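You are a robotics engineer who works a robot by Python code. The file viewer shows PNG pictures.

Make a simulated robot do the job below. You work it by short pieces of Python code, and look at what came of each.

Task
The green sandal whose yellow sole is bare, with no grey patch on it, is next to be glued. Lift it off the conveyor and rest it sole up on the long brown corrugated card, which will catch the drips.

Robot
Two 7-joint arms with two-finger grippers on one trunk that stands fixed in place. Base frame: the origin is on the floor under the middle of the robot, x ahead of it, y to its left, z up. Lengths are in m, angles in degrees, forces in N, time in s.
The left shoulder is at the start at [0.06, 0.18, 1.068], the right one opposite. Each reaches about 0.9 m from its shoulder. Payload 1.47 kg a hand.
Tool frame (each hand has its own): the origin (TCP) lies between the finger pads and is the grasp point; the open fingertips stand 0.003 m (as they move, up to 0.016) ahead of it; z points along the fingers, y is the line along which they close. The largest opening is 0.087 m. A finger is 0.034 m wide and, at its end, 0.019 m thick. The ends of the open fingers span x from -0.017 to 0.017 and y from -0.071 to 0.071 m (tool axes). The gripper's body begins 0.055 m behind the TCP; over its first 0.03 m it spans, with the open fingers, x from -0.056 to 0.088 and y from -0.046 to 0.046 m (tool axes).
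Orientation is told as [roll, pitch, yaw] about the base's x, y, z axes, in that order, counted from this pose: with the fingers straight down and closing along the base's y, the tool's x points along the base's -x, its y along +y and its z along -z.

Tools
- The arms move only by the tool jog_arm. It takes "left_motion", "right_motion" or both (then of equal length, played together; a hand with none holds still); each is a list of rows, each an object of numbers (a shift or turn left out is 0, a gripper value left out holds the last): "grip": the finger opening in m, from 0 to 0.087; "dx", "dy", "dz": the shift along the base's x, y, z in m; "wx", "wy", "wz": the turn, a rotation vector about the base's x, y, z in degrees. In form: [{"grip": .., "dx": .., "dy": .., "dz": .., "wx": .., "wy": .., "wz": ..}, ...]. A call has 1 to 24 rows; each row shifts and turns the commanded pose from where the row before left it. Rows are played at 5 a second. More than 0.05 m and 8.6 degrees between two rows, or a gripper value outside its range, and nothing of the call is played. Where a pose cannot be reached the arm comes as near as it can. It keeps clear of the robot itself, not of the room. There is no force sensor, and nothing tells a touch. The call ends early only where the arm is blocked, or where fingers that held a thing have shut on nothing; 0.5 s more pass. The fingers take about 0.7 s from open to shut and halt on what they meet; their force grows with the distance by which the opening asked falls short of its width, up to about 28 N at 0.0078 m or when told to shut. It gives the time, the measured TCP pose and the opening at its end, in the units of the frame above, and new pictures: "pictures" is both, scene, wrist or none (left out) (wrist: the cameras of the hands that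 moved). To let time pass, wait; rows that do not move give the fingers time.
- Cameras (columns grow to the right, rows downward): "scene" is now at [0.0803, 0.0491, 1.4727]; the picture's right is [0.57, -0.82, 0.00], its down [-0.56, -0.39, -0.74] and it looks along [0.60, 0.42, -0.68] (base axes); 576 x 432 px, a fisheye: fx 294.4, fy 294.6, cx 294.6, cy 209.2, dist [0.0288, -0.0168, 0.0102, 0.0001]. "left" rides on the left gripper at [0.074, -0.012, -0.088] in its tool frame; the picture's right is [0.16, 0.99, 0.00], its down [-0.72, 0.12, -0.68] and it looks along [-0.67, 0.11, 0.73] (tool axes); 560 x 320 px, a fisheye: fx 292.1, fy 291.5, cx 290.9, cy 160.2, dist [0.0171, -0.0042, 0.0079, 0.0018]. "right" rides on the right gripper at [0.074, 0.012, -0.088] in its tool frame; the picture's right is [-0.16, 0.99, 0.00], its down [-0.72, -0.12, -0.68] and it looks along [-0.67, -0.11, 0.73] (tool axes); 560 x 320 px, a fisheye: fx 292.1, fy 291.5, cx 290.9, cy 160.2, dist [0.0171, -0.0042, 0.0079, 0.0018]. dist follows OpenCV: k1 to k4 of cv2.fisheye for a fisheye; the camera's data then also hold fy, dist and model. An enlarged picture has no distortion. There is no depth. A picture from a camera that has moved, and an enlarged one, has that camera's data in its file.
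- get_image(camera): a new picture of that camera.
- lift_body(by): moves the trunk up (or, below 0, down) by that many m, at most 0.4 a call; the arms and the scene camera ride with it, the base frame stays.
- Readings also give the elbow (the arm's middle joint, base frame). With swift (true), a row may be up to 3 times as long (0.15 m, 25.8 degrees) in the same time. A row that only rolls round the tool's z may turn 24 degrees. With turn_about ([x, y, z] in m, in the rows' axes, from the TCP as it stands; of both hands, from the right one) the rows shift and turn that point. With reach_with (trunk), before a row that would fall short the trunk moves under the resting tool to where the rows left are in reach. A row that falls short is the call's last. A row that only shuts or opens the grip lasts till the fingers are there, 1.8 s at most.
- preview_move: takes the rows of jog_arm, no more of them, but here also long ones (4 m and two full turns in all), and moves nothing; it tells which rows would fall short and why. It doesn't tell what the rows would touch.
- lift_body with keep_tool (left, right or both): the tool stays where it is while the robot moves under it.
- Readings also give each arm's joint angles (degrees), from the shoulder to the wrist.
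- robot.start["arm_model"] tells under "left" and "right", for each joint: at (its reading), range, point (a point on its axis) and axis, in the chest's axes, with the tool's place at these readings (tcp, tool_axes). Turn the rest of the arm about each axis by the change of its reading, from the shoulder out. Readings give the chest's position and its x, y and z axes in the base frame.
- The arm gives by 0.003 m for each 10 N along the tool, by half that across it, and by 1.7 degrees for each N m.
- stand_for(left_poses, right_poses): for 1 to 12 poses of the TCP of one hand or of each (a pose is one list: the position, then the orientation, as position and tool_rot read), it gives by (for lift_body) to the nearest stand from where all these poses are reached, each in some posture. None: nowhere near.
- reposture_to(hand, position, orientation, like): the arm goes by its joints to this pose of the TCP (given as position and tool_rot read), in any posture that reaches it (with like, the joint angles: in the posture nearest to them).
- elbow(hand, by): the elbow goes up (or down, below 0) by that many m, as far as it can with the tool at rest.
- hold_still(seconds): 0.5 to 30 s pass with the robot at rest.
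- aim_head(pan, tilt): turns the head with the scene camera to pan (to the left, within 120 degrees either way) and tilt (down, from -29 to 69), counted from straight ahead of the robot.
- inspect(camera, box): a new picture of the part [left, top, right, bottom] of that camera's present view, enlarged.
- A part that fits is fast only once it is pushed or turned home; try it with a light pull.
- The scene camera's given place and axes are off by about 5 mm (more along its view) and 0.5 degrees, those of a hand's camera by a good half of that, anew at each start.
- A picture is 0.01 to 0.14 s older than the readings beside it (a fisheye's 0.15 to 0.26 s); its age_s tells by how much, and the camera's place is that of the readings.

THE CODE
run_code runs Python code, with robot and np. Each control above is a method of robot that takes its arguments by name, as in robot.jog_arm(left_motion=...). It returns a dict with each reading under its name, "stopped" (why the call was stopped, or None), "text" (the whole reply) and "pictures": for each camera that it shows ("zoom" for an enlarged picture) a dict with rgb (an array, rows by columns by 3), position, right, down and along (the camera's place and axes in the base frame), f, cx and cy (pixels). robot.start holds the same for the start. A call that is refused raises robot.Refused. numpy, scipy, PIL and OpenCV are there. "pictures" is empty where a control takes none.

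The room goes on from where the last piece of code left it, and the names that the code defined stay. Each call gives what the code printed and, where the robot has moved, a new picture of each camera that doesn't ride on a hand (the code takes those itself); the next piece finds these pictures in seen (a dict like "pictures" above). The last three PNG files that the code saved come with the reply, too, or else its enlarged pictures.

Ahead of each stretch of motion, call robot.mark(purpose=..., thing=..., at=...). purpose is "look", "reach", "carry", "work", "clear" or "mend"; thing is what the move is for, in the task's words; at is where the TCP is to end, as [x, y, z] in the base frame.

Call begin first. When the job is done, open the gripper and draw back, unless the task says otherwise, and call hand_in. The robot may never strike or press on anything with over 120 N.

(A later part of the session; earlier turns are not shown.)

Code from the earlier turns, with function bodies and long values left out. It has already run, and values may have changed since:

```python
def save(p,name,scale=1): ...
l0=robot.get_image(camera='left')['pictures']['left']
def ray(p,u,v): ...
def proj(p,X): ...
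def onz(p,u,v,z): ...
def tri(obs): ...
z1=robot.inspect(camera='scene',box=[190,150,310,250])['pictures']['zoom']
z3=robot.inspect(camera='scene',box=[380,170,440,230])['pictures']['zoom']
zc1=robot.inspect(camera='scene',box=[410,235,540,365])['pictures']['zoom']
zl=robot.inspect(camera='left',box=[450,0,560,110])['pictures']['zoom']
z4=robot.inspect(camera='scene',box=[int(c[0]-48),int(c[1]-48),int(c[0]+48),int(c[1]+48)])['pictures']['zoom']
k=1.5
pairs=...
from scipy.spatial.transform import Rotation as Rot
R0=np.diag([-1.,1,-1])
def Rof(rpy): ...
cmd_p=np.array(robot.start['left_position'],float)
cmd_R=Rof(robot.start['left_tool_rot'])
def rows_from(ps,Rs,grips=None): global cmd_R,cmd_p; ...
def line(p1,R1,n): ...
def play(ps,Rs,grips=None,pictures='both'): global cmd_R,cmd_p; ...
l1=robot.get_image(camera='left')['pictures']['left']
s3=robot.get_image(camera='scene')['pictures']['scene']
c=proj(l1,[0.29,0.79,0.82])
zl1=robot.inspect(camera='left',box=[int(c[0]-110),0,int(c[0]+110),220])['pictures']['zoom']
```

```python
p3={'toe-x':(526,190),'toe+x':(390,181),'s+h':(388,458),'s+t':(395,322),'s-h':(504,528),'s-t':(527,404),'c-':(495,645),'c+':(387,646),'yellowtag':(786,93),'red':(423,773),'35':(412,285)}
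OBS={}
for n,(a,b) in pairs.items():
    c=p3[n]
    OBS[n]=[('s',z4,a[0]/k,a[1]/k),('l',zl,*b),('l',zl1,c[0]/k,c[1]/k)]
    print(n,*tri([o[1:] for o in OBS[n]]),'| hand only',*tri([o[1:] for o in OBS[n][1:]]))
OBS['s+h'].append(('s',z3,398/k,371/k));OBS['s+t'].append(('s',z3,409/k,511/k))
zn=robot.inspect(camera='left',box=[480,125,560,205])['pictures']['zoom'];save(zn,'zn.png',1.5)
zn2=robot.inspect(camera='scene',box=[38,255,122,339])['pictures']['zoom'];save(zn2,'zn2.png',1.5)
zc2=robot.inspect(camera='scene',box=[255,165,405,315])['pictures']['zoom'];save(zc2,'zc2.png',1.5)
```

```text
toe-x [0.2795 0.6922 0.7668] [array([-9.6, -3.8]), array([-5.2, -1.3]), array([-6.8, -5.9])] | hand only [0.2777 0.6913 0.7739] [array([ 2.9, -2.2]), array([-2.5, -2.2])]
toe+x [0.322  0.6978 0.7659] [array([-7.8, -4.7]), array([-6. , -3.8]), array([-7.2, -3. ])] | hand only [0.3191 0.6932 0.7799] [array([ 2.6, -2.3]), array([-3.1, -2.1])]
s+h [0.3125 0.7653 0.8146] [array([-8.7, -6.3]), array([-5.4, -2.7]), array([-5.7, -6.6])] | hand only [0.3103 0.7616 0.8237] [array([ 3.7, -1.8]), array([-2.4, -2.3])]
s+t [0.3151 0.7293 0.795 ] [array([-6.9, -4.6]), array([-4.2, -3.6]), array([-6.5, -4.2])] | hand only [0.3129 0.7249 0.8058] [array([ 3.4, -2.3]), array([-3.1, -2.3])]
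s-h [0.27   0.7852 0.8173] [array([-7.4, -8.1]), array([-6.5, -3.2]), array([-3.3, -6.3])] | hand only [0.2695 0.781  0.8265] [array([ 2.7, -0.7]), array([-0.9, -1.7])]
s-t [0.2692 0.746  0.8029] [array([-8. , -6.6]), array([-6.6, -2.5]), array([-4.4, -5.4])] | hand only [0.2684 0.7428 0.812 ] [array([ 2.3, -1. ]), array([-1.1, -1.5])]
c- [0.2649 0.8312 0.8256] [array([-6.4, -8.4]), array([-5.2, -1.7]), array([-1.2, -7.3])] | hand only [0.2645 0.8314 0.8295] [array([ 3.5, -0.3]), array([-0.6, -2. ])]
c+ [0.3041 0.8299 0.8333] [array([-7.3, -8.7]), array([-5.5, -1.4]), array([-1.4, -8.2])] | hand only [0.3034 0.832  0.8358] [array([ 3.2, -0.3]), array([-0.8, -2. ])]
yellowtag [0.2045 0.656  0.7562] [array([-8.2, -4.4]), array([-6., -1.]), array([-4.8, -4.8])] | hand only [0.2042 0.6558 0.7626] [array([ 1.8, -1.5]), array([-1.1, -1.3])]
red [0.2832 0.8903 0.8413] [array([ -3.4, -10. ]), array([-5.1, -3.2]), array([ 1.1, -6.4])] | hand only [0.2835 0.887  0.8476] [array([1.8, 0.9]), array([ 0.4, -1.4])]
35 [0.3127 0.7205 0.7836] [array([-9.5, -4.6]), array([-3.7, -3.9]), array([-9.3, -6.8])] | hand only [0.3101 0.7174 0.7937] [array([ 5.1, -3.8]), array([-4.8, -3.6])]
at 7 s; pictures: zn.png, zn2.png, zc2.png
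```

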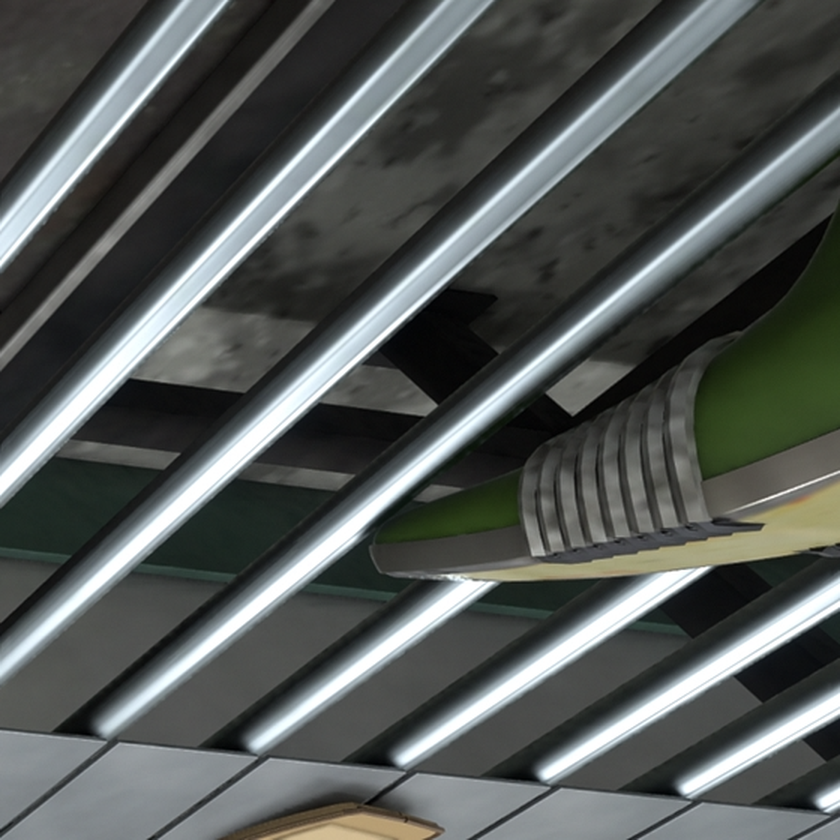

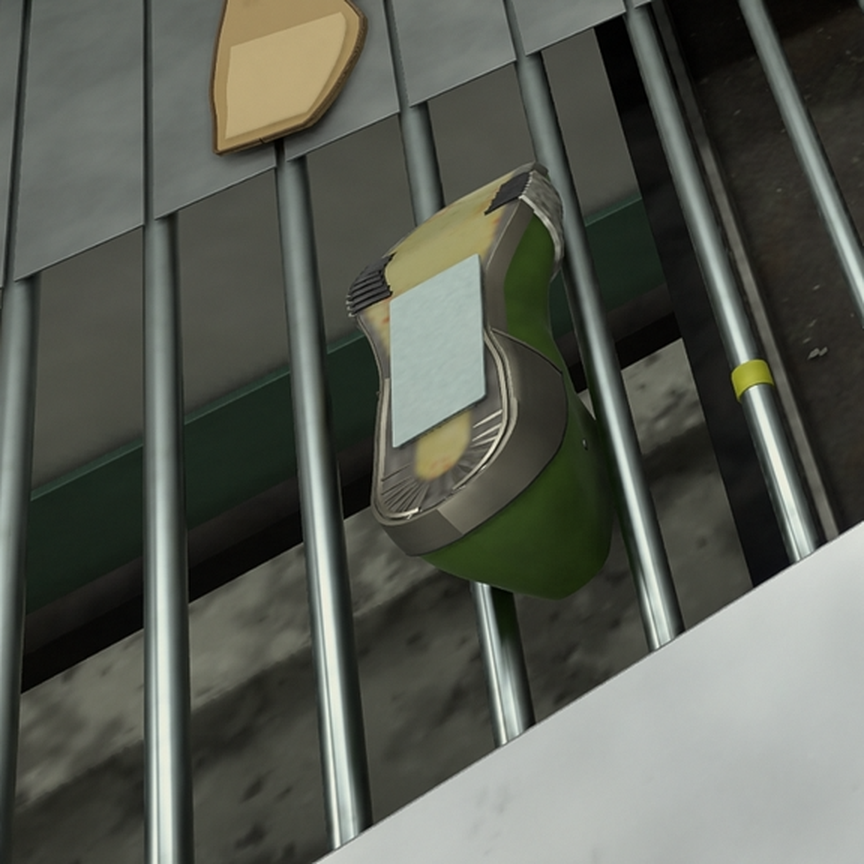

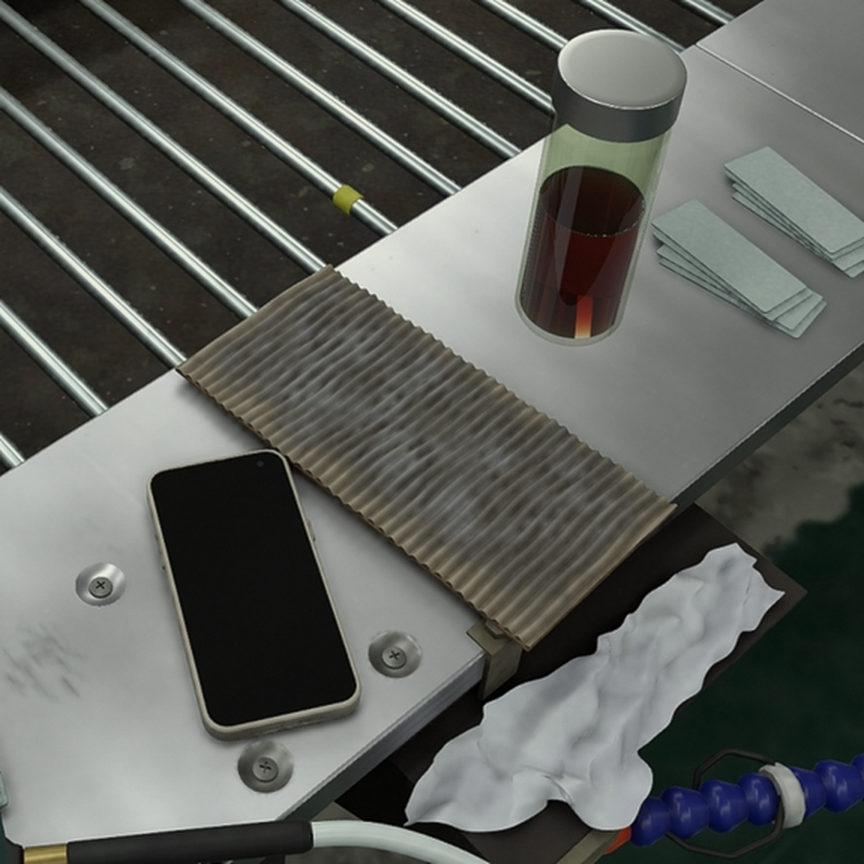

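```python
from scipy.optimize import least_squares
def add(n,*o): OBS.setdefault(n,[]).extend([(c,p,u/s,v/s) for c,p,u,v,s in o])
add('card-+',('s',zc2,177,369,k),('s',zc1,190,172,k),('l',l0,722,159,2))
add('card++',('s',zc2,331,265,k),('s',zc1,362,180,k),('l',l0,691,283,2))
add('card+-',('s',zc2,677,506,k),('s',zc1,579,566,k),('l',l0,403,267,2))
add('card--',('s',zc2,527,651,k),('s',zc1,356,557,k),('l',l0,388,139,2))
add('scA',('s',zc2,100,586,k),('s',zc1,46,270,k))
add('scB',('s',zc2,394,656,k),('s',zc1,237,474,k),('l',l0,450,79,2))
add('scC',('s',zc2,264,768,k),('s',zc1,90,467,k))
add('tag2',('s',zc2,346,199,k),('l',l0,716,326,2))
add('tag3',('s',z1,557,568,k),('s',zn2,752,380,k))
for i,(a,b) in enumerate(zip([(355,299),(433,301),(380,436),(299,434)],[(391,299),(479,254),(485,397),(394,447)])):
    add('patch%d'%i,('s',z1,*a,k),('s',zn2,*b,k))
add('n_strap',('s',z1,454,267,k),('s',zn2,485,214,k),('l',zn,765,525,k))
add('n_rivet',('s',z1,414,535,k),('s',zn2,586,445,k))
add('n_cone',('s',z1,336,659,k),('s',zn2,551,599,k))
add('n_seam',('s',z1,303,548,k),('s',zn2,459,537,k))
def corr(p,e):
    M=np.array([p['right'],p['down'],p['along']]).T
    M2=M@Rot.from_rotvec(e[3:6]).as_matrix()
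    q=dict(p);q['position']=np.array(p['position'])+M@e[:3];q['right'],q['down'],q['along']=M2.T
    return q
def BA():
    global E,PT
    names=list(OBS)
    X0=np.concatenate([np.zeros(18)]+[tri([o[1:] for o in OBS[n]])[0] for n in names])
    sg=np.array([.004,.004,.007]+[np.radians(.4)]*3);sg=np.concatenate([sg,sg*.6,sg*.6])
    def f(x):
        e={'s':x[:6],'l':x[6:12],'r':x[12:18]};res=list(x[:18]/sg);cache={}
        for i,n in enumerate(names):
            for c,p,u,v in OBS[n]:
                if id(p) not in cache: cache[id(p)]=corr(p,e[c])
                s=np.hypot(0.7,p['f']*0.0008)
                res+=list((proj(cache[id(p)],x[18+3*i:21+3*i])-[u,v])/s)
        return np.array(res)
    o=least_squares(f,X0,loss='soft_l1',x_scale=0.01)
    x=o.x;E={'s':x[:6],'l':x[6:12],'r':x[12:18]};PT={n:x[18+3*i:21+3*i] for i,n in enumerate(names)}
    print(E,o.cost)
    for n in names: print(n,PT[n],[tuple(np.round(proj(corr(p,E[c]),PT[n])-[u,v],1).tolist()) for c,p,u,v in OBS[n]])
BA()
```

```text
{'s': array([ 0.0004, -0.0007, -0.0012,  0.0058, -0.0071, -0.0019]), 'l': array([-0.0006, -0.0011, -0.0023, -0.0014, -0.0001, -0.0014]), 'r': array([ 0.,  0., -0.,  0.,  0., -0.])} 20.9917718253575
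toe-x [0.2775 0.6908 0.7729] [(-1.9, 1.7), (0.4, 0.6), (-0.1, -0.3)]
toe+x [0.3191 0.6935 0.7772] [(0.2, -1.7), (-0.3, -0.6), (-0.1, 0.1)]
s+h [0.3105 0.7642 0.8196] [(-0.2, -0.0), (0.3, 0.1), (-0.2, -0.3), (-0.4, 0.2)]
s+t [0.3128 0.7263 0.8023] [(2.0, 0.9), (0.4, -0.8), (-0.2, 0.1), (1.8, -0.2)]
s-h [0.2686 0.7873 0.8187] [(0.7, -1.0), (-0.5, -0.4), (0.3, 0.8)]
s-t [0.2675 0.7455 0.8071] [(0.5, -0.3), (-0.8, 0.1), (0.8, 1.0)]
c- [0.2636 0.8404 0.8207] [(-0.2, 0.5), (0.3, 0.2), (-0.1, -0.4)]
c+ [0.3039 0.8421 0.8262] [(-1.5, 0.2), (-0.1, 0.5), (0.2, -0.2)]
yellowtag [0.2032 0.655  0.7616] [(-0.0, 0.9), (-0.4, 0.8), (1.9, 0.7)]
red [0.2834 0.9113 0.8293] [(0.5, -1.5), (0.0, -0.6), (-0.3, -0.1)]
35 [0.3111 0.7192 0.7896] [(-0.8, 0.5), (1.2, -0.4), (-4.5, -0.8)]
card-+ [0.4164 0.5323 0.7931] [(-0.4, -0.2), (-0.3, 0.3), (-0.2, 0.5)]
card++ [0.5505 0.5477 0.7776] [(-0.1, 0.3), (-0.1, 0.0), (-0.0, 0.5)]
card+- [0.5611 0.29   0.79  ] [(0.3, 0.6), (0.2, -0.6), (0.0, -0.2)]
card-- [0.4354 0.2816 0.7924] [(0.2, -0.4), (0.1, 0.1), (0.1, -0.8)]
scA [0.2986 0.4467 0.7886] [(-0.1, -0.3), (-0.1, 0.3)]
scB [0.3885 0.3251 0.7819] [(0.0, -0.3), (-0.3, 0.2), (-0.1, 0.1)]
scC [0.2981 0.3186 0.7892] [(0.0, 0.1), (0.0, -0.1)]
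tag2 [0.6035 0.5906 0.7713] [(-0.1, 0.1), (0.0, 0.1)]
tag3 [-0.146   0.6637  0.7645] [(-0.2, 0.8), (-0.2, -0.5)]
patch0 [-0.2561  0.7737  0.8215] [(0.0, -0.2), (0.0, 0.1)]
patch1 [-0.2161  0.7665  0.8297] [(-0.0, 0.2), (-0.0, -0.1)]
patch2 [-0.2151  0.6605  0.848 ] [(-0.1, 0.5), (-0.1, -0.3)]
patch3 [-0.2553  0.6716  0.8346] [(0.1, -0.2), (0.1, 0.1)]
n_strap [-0.2149  0.8024  0.8199] [(-0.7, -0.3), (0.3, -0.2), (0.0, -0.1)]
n_rivet [-0.2078  0.6585  0.7878] [(0.1, -0.3), (0.1, 0.2)]
n_cone [-0.2081  0.5474  0.8415] [(0.3, -1.3), (0.2, 0.7)]
n_seam [-0.2371  0.6063  0.8356] [(-0.0, 0.0), (-0.0, -0.0)]
at 7 s; pictures: none, as the robot has not moved
```

```python
zr=robot.inspect(camera='right',box=[420,0,560,140])['pictures']['zoom'];save(zr,'zr.png',1.5)
zc3=robot.inspect(camera='scene',box=[278,195,348,265])['pictures']['zoom'];save(zc3,'zc3.png',1.5)
zc4=robot.inspect(camera='scene',box=[310,228,380,298])['pictures']['zoom'];save(zc4,'zc4.png',1.5)
```

```text
at 7 s; pictures: zr.png, zc3.png, zc4.png
```

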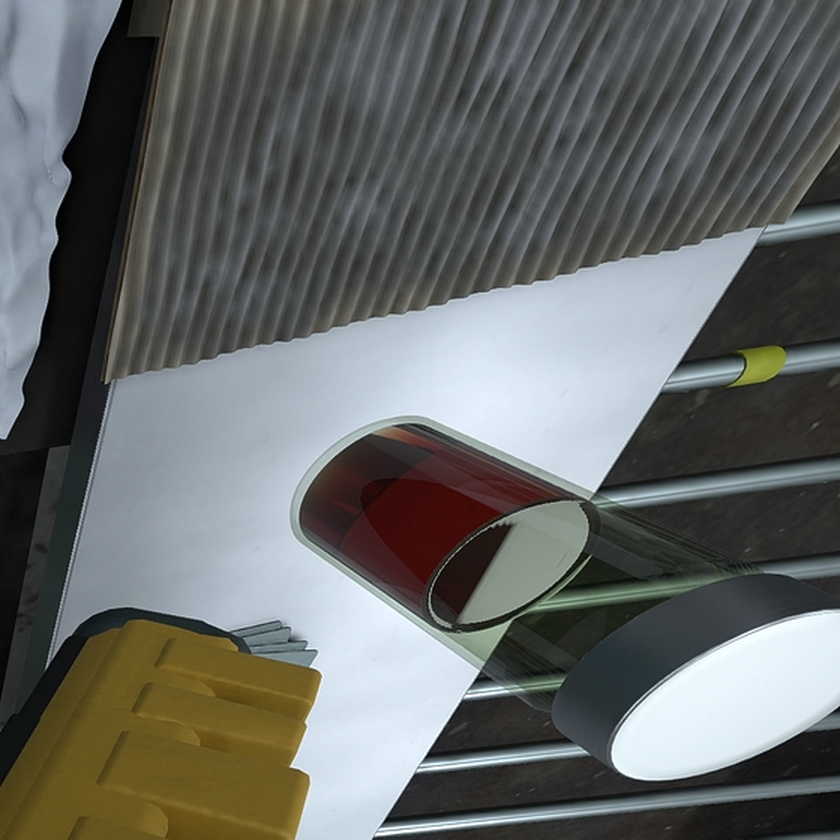

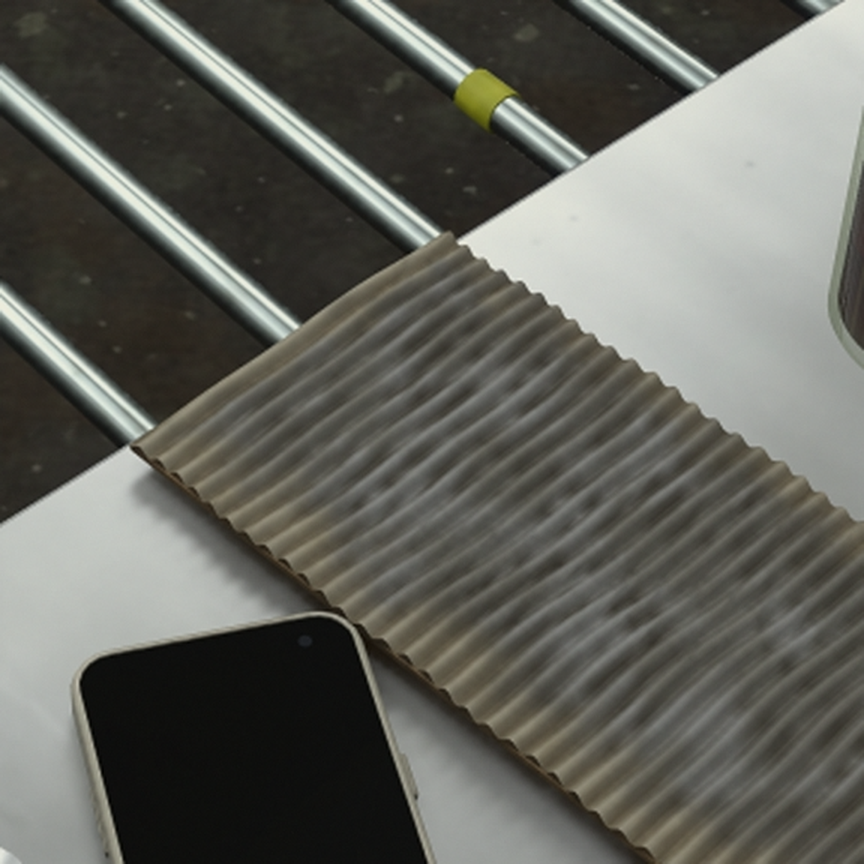

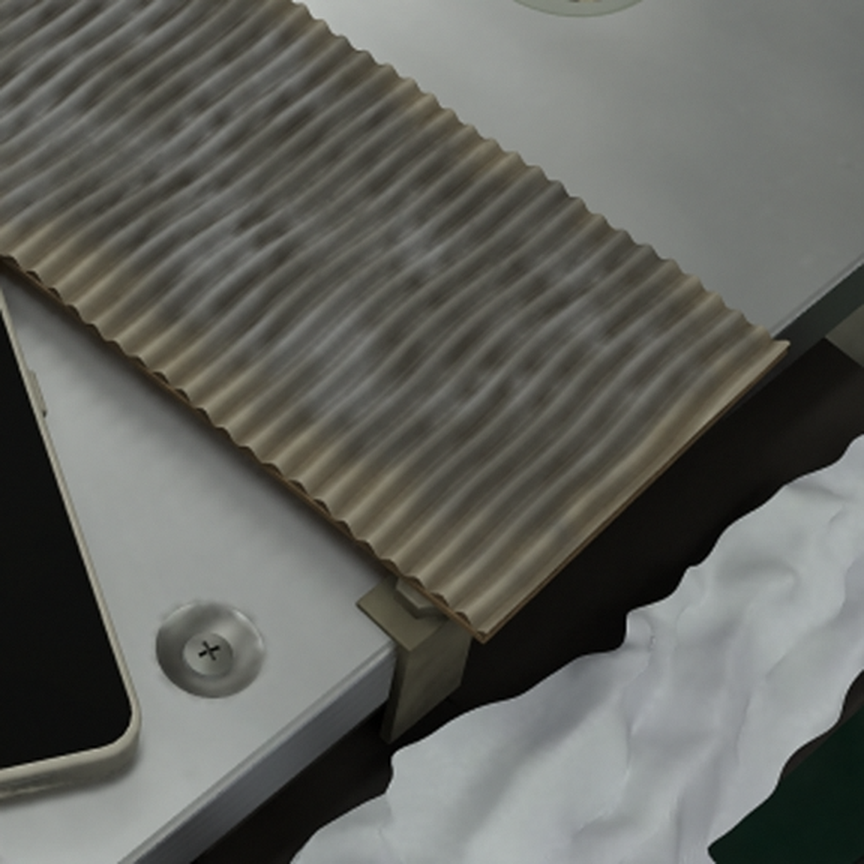

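```python
add('card++',('r',zr,786,222,k),('s',zc3,450,231,k))
add('card+-',('r',zr,106,383,k),('s',zc4,789,343,k))
add('card-+',('s',zc3,130,445,k))
add('card--',('s',zc4,485,638,k))
add('tag2',('r',zr,760,365,k),('s',zc3,485,98,k))
add('scB',('s',zc4,208,651,k))
add('jartop',('r',zr,748,693,k),('s',zc2,622,69,k),('s',zc1,810,209,k))
BA()
print(onz(corr(zc2,E['s']),568,308,0.782))
```

```text
{'s': array([ 0.0002, -0.0007, -0.0008,  0.0053, -0.0071, -0.0025]), 'l': array([-0.0007, -0.0015, -0.0016, -0.0016,  0.0008, -0.0022]), 'r': array([-0.0015,  0.0003, -0.0007,  0.0019, -0.0041, -0.0022])} 27.764823764533844
toe-x [0.2773 0.691  0.7721] [(-1.8, 1.6), (0.4, 0.6), (-0.1, -0.4)]
toe+x [0.3189 0.6937 0.7764] [(0.2, -1.8), (-0.3, -0.7), (-0.1, 0.1)]
s+h [0.3102 0.7643 0.8189] [(-0.3, -0.2), (0.3, 0.1), (-0.2, -0.3), (-0.5, 0.4)]
s+t [0.3126 0.7264 0.8015] [(2.0, 0.7), (0.5, -0.8), (-0.2, 0.1), (1.7, 0.1)]
s-h [0.2683 0.7875 0.8179] [(0.7, -1.1), (-0.6, -0.4), (0.2, 0.8)]
s-t [0.2673 0.7457 0.8062] [(0.5, -0.4), (-0.8, 0.0), (0.8, 1.0)]
c- [0.2633 0.8405 0.8199] [(-0.3, 0.4), (0.3, 0.2), (-0.1, -0.4)]
c+ [0.3036 0.8424 0.8254] [(-1.7, 0.1), (-0.1, 0.5), (0.2, -0.2)]
yellowtag [0.2031 0.6551 0.7607] [(0.1, 0.9), (-0.4, 0.8), (1.8, 0.7)]
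red [0.283  0.9112 0.8288] [(0.4, -1.8), (0.0, -0.5), (-0.3, -0.2)]
35 [0.311  0.7195 0.7887] [(-0.8, 0.4), (1.1, -0.4), (-4.5, -0.7)]
card-+ [0.4153 0.5318 0.794 ] [(-0.9, -0.5), (-0.6, 0.1), (-0.3, 0.3), (1.4, 0.2)]
card++ [0.545  0.5433 0.7844] [(-0.8, -0.0), (0.0, -0.1), (-1.1, 0.4), (0.1, 0.3), (-0.9, 1.6)]
card+- [0.562  0.2908 0.7888] [(0.2, -0.1), (0.2, -1.1), (0.3, -0.0), (-0.1, -0.2), (1.1, 1.2)]
card-- [0.436  0.282  0.7916] [(0.5, -1.0), (0.4, 0.0), (0.2, -0.6), (-1.0, 1.2)]
scA [0.2983 0.4464 0.7888] [(-0.1, -0.4), (-0.1, 0.4)]
scB [0.3885 0.3254 0.7814] [(-0.1, -0.6), (-0.4, 0.1), (-0.1, 0.0), (0.5, 0.3)]
scC [0.2977 0.3184 0.7895] [(-0.0, -0.0), (-0.0, 0.0)]
tag2 [0.6096 0.5954 0.7642] [(1.0, -0.4), (0.6, 0.4), (-0.3, -0.7), (-0.1, -0.8)]
tag3 [-0.1461  0.663   0.7645] [(-0.2, 0.8), (-0.2, -0.5)]
patch0 [-0.2562  0.7731  0.8212] [(0.0, -0.2), (0.0, 0.1)]
patch1 [-0.2163  0.766   0.8293] [(-0.0, 0.2), (-0.1, -0.1)]
patch2 [-0.2152  0.66    0.8476] [(-0.1, 0.5), (-0.1, -0.3)]
patch3 [-0.2553  0.671   0.8344] [(0.0, -0.2), (0.0, 0.1)]
n_strap [-0.2152  0.802   0.8193] [(-0.8, -0.2), (0.3, -0.2), (0.0, -0.0)]
n_rivet [-0.2078  0.6579  0.7877] [(0.1, -0.3), (0.1, 0.2)]
n_cone [-0.2081  0.5469  0.8412] [(0.3, -1.2), (0.2, 0.7)]
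n_seam [-0.2371  0.6058  0.8354] [(-0.0, 0.1), (-0.0, -0.0)]
jartop [0.625  0.4226 0.9673] [(0.1, 0.3), (-0.6, 1.8), (0.1, -0.0)]
[0.6635 0.2507 0.782 ]
at 7 s; pictures: none, as the robot has not moved
```

```python
def bez(P,R1,n,r0=0,r1=1):
    from scipy.special import comb
    P=np.array([cmd_p]+[np.array(p,float) for p in P]);m=len(P)-1
    tt=np.linspace(0,1,600)
    C=sum(comb(m,i)*((1-tt)**(m-i)*tt**i)[:,None]*P[i] for i in range(m+1))
    L=np.r_[0,np.cumsum(np.linalg.norm(np.diff(C,axis=0),axis=1))];L/=L[-1]
    t=np.arange(1,n+1)/n;s=(1-np.cos(np.pi*t))/2
    ps=[np.array([np.interp(a,L,C[:,j]) for j in range(3)]) for a in s]
    w=(R1*cmd_R.inv()).as_rotvec()
    u=np.clip((t-r0)/(r1-r0),0,1);u=(1-np.cos(np.pi*u))/2
    return ps,[Rot.from_rotvec(w*a)*cmd_R for a in u]
Rg=Rot.from_euler('z',2,degrees=True)*Rot.from_euler('y',-7,degrees=True)*Rof([0,0,90])
G=np.array([0.2857,0.85,0.8035]);tz=Rg.apply([0,0,-1.]);print(tz,Rg.as_euler('xyz',degrees=True))
ps,Rs=bez([[0.275,0.80,0.99],G-0.17*tz,G],Rg,16,0,0.65)
print(np.array(ps))
pv=robot.preview_move(left_motion=rows_from(ps,Rs))['text'];print(pv)
if 'every row is in reach' in pv:
    robot.mark(purpose='reach',thing='green sandal with the bare yellow sole',at=G.tolist())
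    r=play(ps,Rs)
    l2=robot.get_image(camera='left')['pictures']['left'];save(l2,'l2.png',2)
    zl2=robot.inspect(camera='left',box=[170,20,400,250])['pictures']['zoom'];save(zl2,'zl2.png',1.5)
```

```text
[ 0.1218  0.0043 -0.9925] [-7.  0. 92.]
[[0.2897 0.673  0.99  ]
 [0.2886 0.6818 0.9899]
 [0.2869 0.6962 0.9897]
 [0.2846 0.7154 0.9889]
 [0.2818 0.7388 0.9868]
 [0.2786 0.7652 0.9818]
 [0.2758 0.7924 0.9714]
 [0.2741 0.816  0.9524]
 [0.2743 0.832  0.9266]
 [0.2759 0.8411 0.8988]
 [0.2781 0.8459 0.8724]
 [0.2805 0.8484 0.8489]
 [0.2826 0.8494 0.8296]
 [0.2843 0.8499 0.8153]
 [0.2853 0.85   0.8065]
 [0.2857 0.85   0.8035]]
every row is in reach
None [0.2863, 0.8512, 0.8043] [-6.9, 0.0, 92.1] 0.087 [70.8, 69.3, -14.4, 16.0, 15.1, 73.8, 15.9] [0.1669, 0.5303, 1.0421]
at 11 s; pictures: scene, l2.png, zl2.png
```

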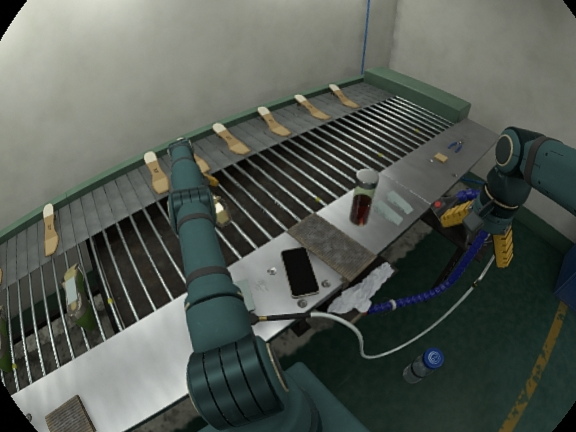

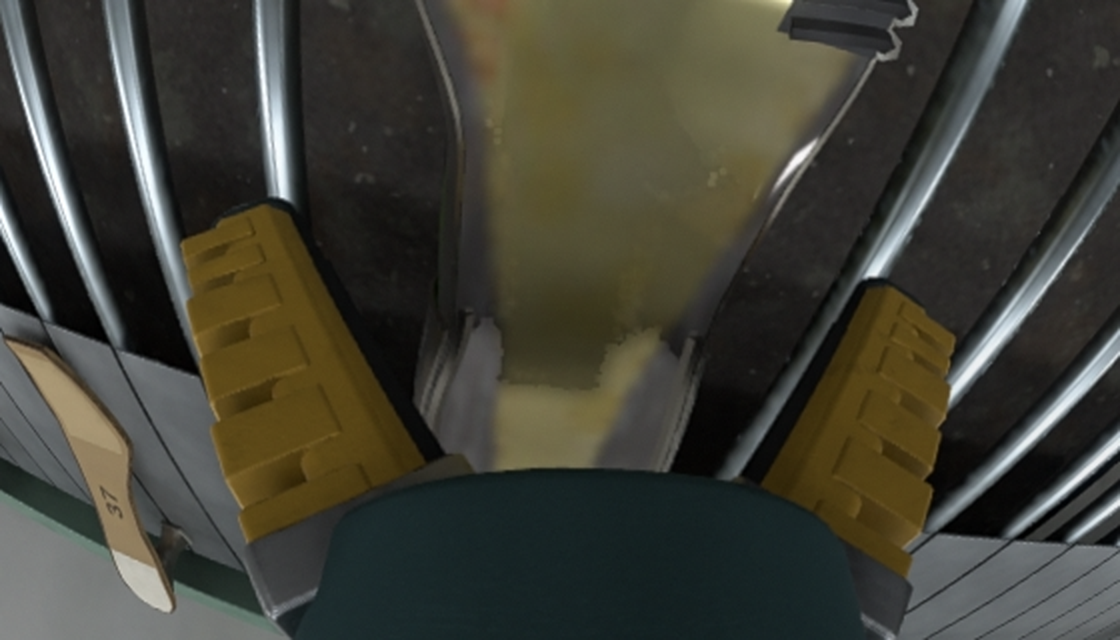

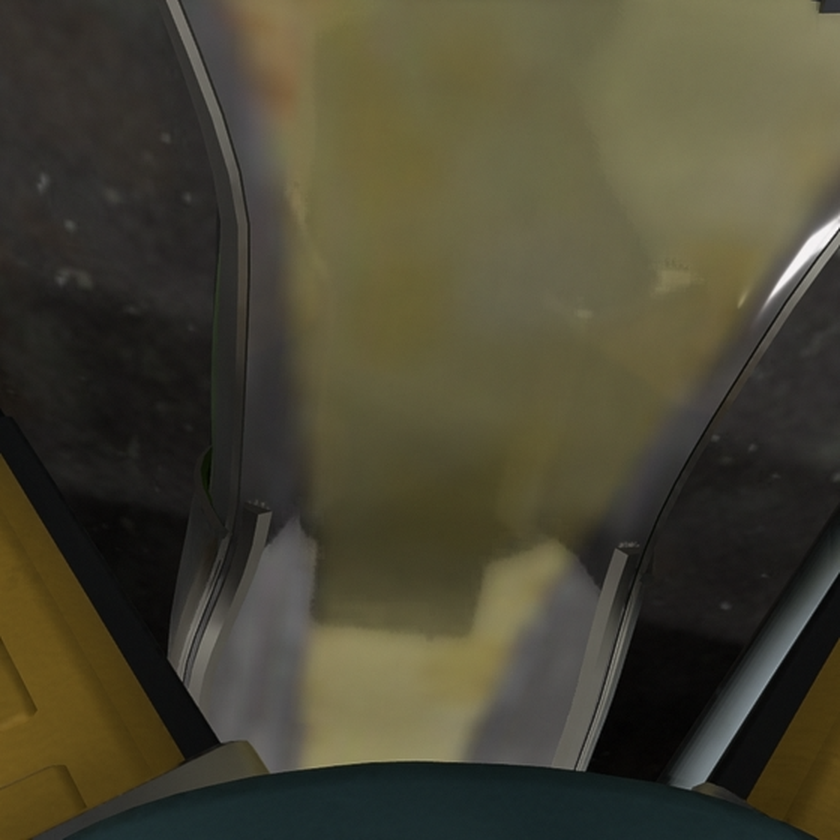

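```python
add('c+',('l',zl2,258,510,k));add('c-',('l',zl2,628,549,k));add('s-h',('l',l2,779,30,2))
def tool(r): return np.array(r['left_position']),Rof(r['left_tool_rot']).as_matrix()@R0
tp,tR=tool(r);rg=r
for n in ('c+','c-','s-h'):
    X,res=tri([(corr(p,E[c]),u,v) for c,p,u,v in OBS[n]])
    print(n,X,res,tR.T@(X-tp), proj(corr(OBS[n][-1][1],E['l']),PT[n]),OBS[n][-1][2:])
```

```text
c+ [0.3032 0.8385 0.8283] [array([-0.4, -0.2]), array([-0.6,  0.6]), array([ 1.1, -1.3]), array([-3.6,  3.3])] [ 0.0133 -0.0192 -0.0219] [169.4066 348.0281] (172.0, 340.0)
c- [0.2635 0.8401 0.82  ] [array([0.3, 0.5]), array([-0.6,  0.6]), array([-0.4, -0.8]), array([2.6, 5.5])] [ 0.0103  0.0211 -0.0184] [421.6832 373.0613] (418.6666666666667, 366.0)
s-h [0.2685 0.7867 0.8181] [array([ 1.5, -0.9]), array([-1.8, -0.1]), array([ 0.1, -0.2]), array([3.3, 3.5])] [ 0.0638  0.0183 -0.0161] [392.3836  21.1495] (389.5, 15.0)
at 11 s; pictures: none, as the robot has not moved
```

```python
robot.mark(purpose='reach',thing='green sandal with the bare yellow sole',at=G.tolist())
r=robot.jog_arm(left_motion=[dict(grip=0.072),dict(grip=0.058),dict(grip=0.045),dict(grip=0.03)])
print(r['text'])
l3=robot.get_image(camera='left')['pictures']['left'];save(l3,'l3.png',2)
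zl3=robot.inspect(camera='left',box=[170,20,400,250])['pictures']['zoom'];save(zl3,'zl3.png',1.5)
```

```text
time_s: 12.6
left_position: [0.2881, 0.8495, 0.8056]
left_tool_rot: [-6.8, -0.2, 92.1]
left_finger_gap: 0.0532
left_joint angles: [70.5, 68.4, -14.5, 17.7, 15.0, 73.0, 15.8]
left_elbow: [0.1696, 0.5317, 1.0485]
right_position: [0.4977, 0.0836, 1.0978]
right_tool_rot: [-0.1, 0.0, 0.0]
right_finger_gap: 0.087
right_joint angles: [-39.6, 35.8, -4.3, 87.7, -14.6, 69.1, 42.5]
right_elbow: [0.2488, -0.1279, 1.3754]
left joints allow a turn about the tool's z of: [190.0, -160.0]
trunk travel left (down, up): [-0.067, 0.163]
chest position: [0.0314, 0.0003, 1.0676]
chest axes: [[1.0, 0.0, -0.0003], [0.0, 1.0, 0.0001], [0.0003, -0.0001, 1.0]]
head pan, tilt: [50.0, 45.1]
at 13 s; pictures: scene, l3.png, zl3.png
```

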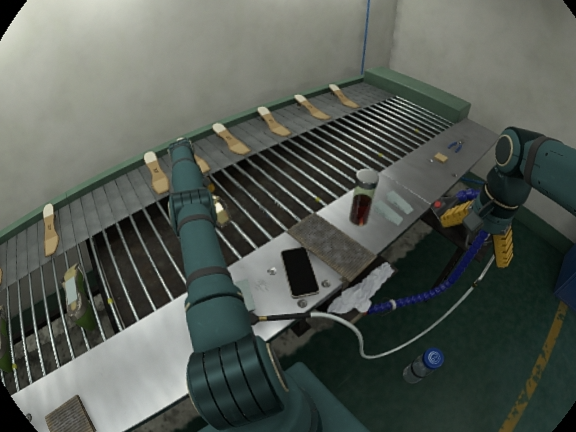

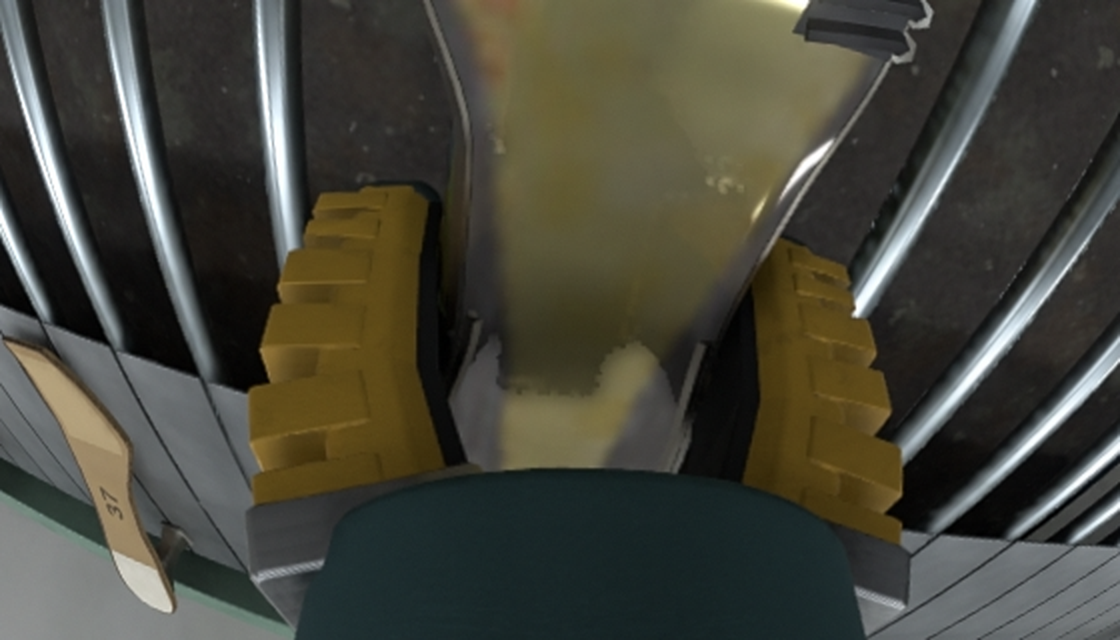

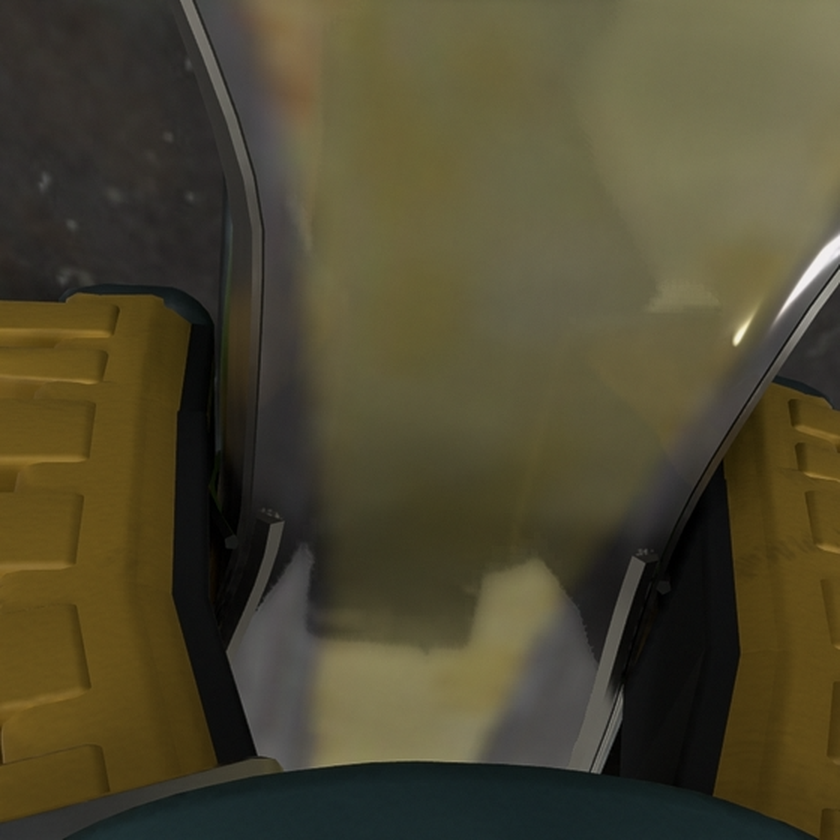

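```python
Lp=np.array([0.295,0.80,0.925])
ps,Rs=bez([G-0.07*tz,[0.278,0.84,0.91],Lp],Rof([-3,0,92]),10,0.4,1)
print(np.array(ps))
robot.mark(purpose='carry',thing='green sandal with the bare yellow sole',at=Lp.tolist())
r=play(ps,Rs);r4=r
l4=robot.get_image(camera='left')['pictures']['left'];save(l4,'l4.png',2)
s4=robot.get_image(camera='scene')['pictures']['scene']
c=proj(s4,Lp+[0,-0.04,-0.02])
zs4=robot.inspect(camera='scene',box=[int(c[0]-55),int(c[1]-55),int(c[0]+55),int(c[1]+55)])['pictures']['zoom'];save(zs4,'zs4.png',1.5)
```

```text
[[0.2853 0.85   0.807 ]
 [0.2841 0.8498 0.8171]
 [0.2825 0.8491 0.8328]
 [0.281  0.8473 0.8526]
 [0.2804 0.8432 0.8743]
 [0.2818 0.8353 0.8949]
 [0.2855 0.8236 0.9105]
 [0.2902 0.8116 0.9196]
 [0.2937 0.803  0.9238]
 [0.295  0.8    0.925 ]]
None [0.2936, 0.7988, 0.9244] [-3.0, 0.1, 92.0] 0.0528 [60.0, 42.4, -18.2, 52.9, 9.7, 66.1, 17.7] [0.185, 0.4905, 1.2129]
at 15 s; pictures: scene, l4.png, zs4.png
```

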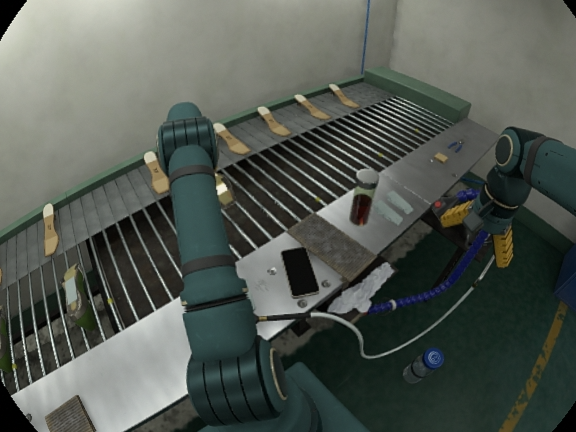

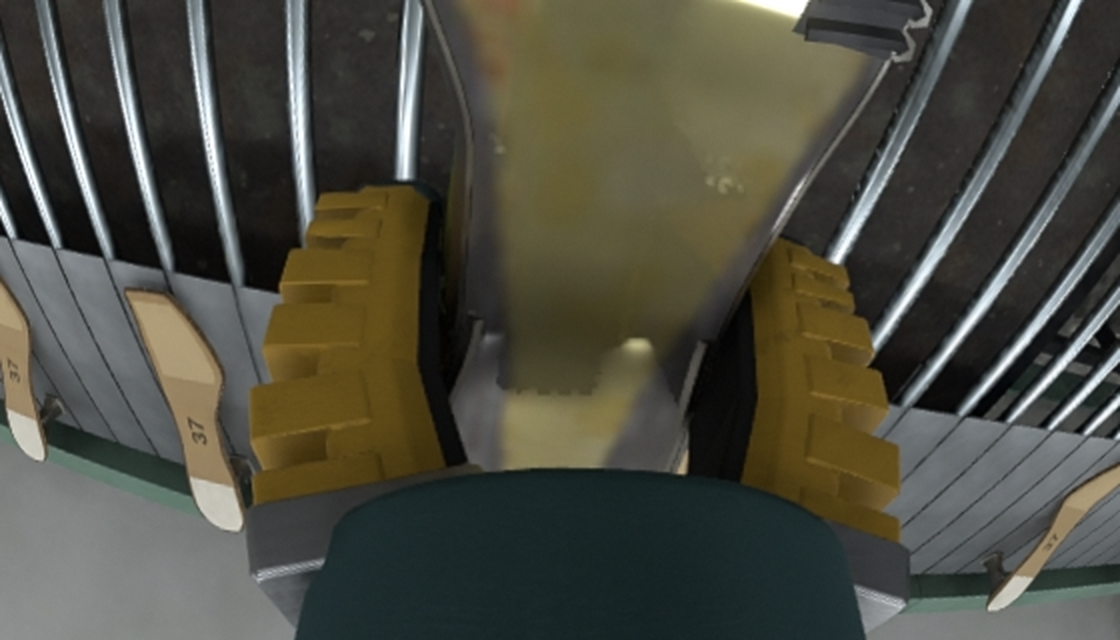

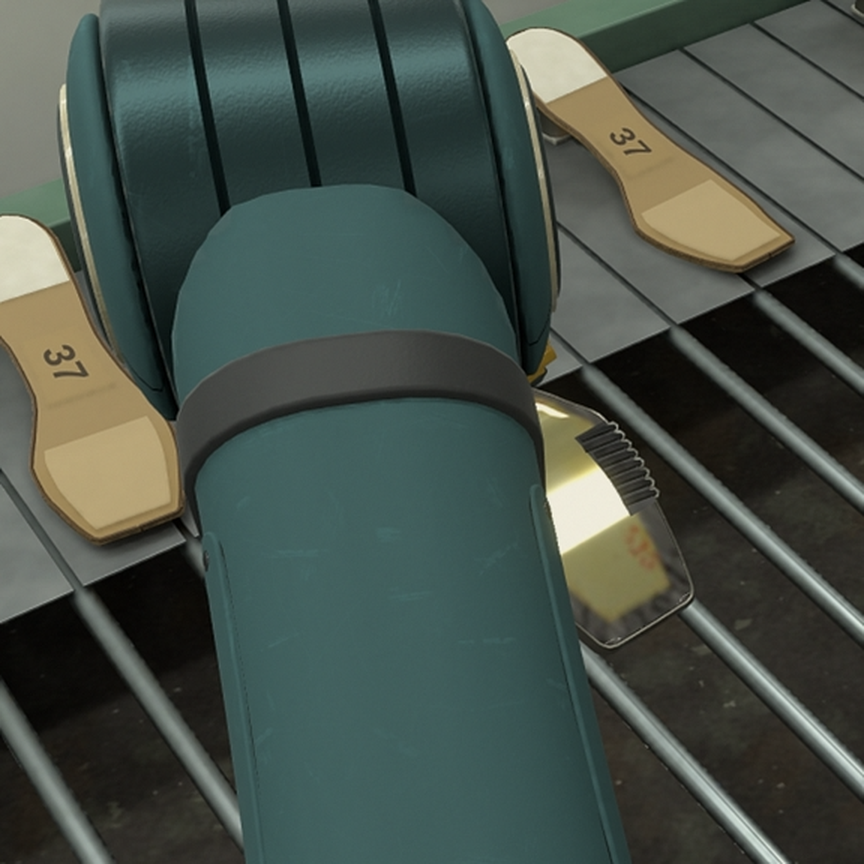

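```python
H=np.array([0.4865,0.454,0.897])
ps,Rs=bez([[0.33,0.68,0.94],[0.4865,0.48,0.95],H],Rof([2,0,93.5]),18,0,0.8)
pv=robot.preview_move(left_motion=rows_from(ps,Rs))['text'];print(pv)
if 'every row is in reach' in pv:
    robot.mark(purpose='carry',thing='green sandal to the long brown corrugated card',at=H.tolist())
    r=play(ps,Rs);r5=r
    l5=robot.get_image(camera='left')['pictures']['left'];save(l5,'l5.png',2)
    s5=robot.get_image(camera='scene')['pictures']['scene']
    c=proj(s5,H+[0,-0.04,-0.04])
    zs5=robot.inspect(camera='scene',box=[int(c[0]-55),int(c[1]-55),int(c[0]+55),int(c[1]+55)])['pictures']['zoom'];save(zs5,'zs5.png',2)
    zr5=robot.inspect(camera='right',box=[450,0,560,110])['pictures']['zoom'];save(zr5,'zr5.png',1.5)
```

```text
every row is in reach
None [0.4874, 0.4539, 0.8956] [2.0, 0.0, 93.3] 0.0528 [12.7, 31.9, -23.4, 98.8, -8.5, 42.8, 67.6] [0.2724, 0.3383, 1.3207]
at 19 s; pictures: scene, l5.png, zs5.png, zr5.png
```

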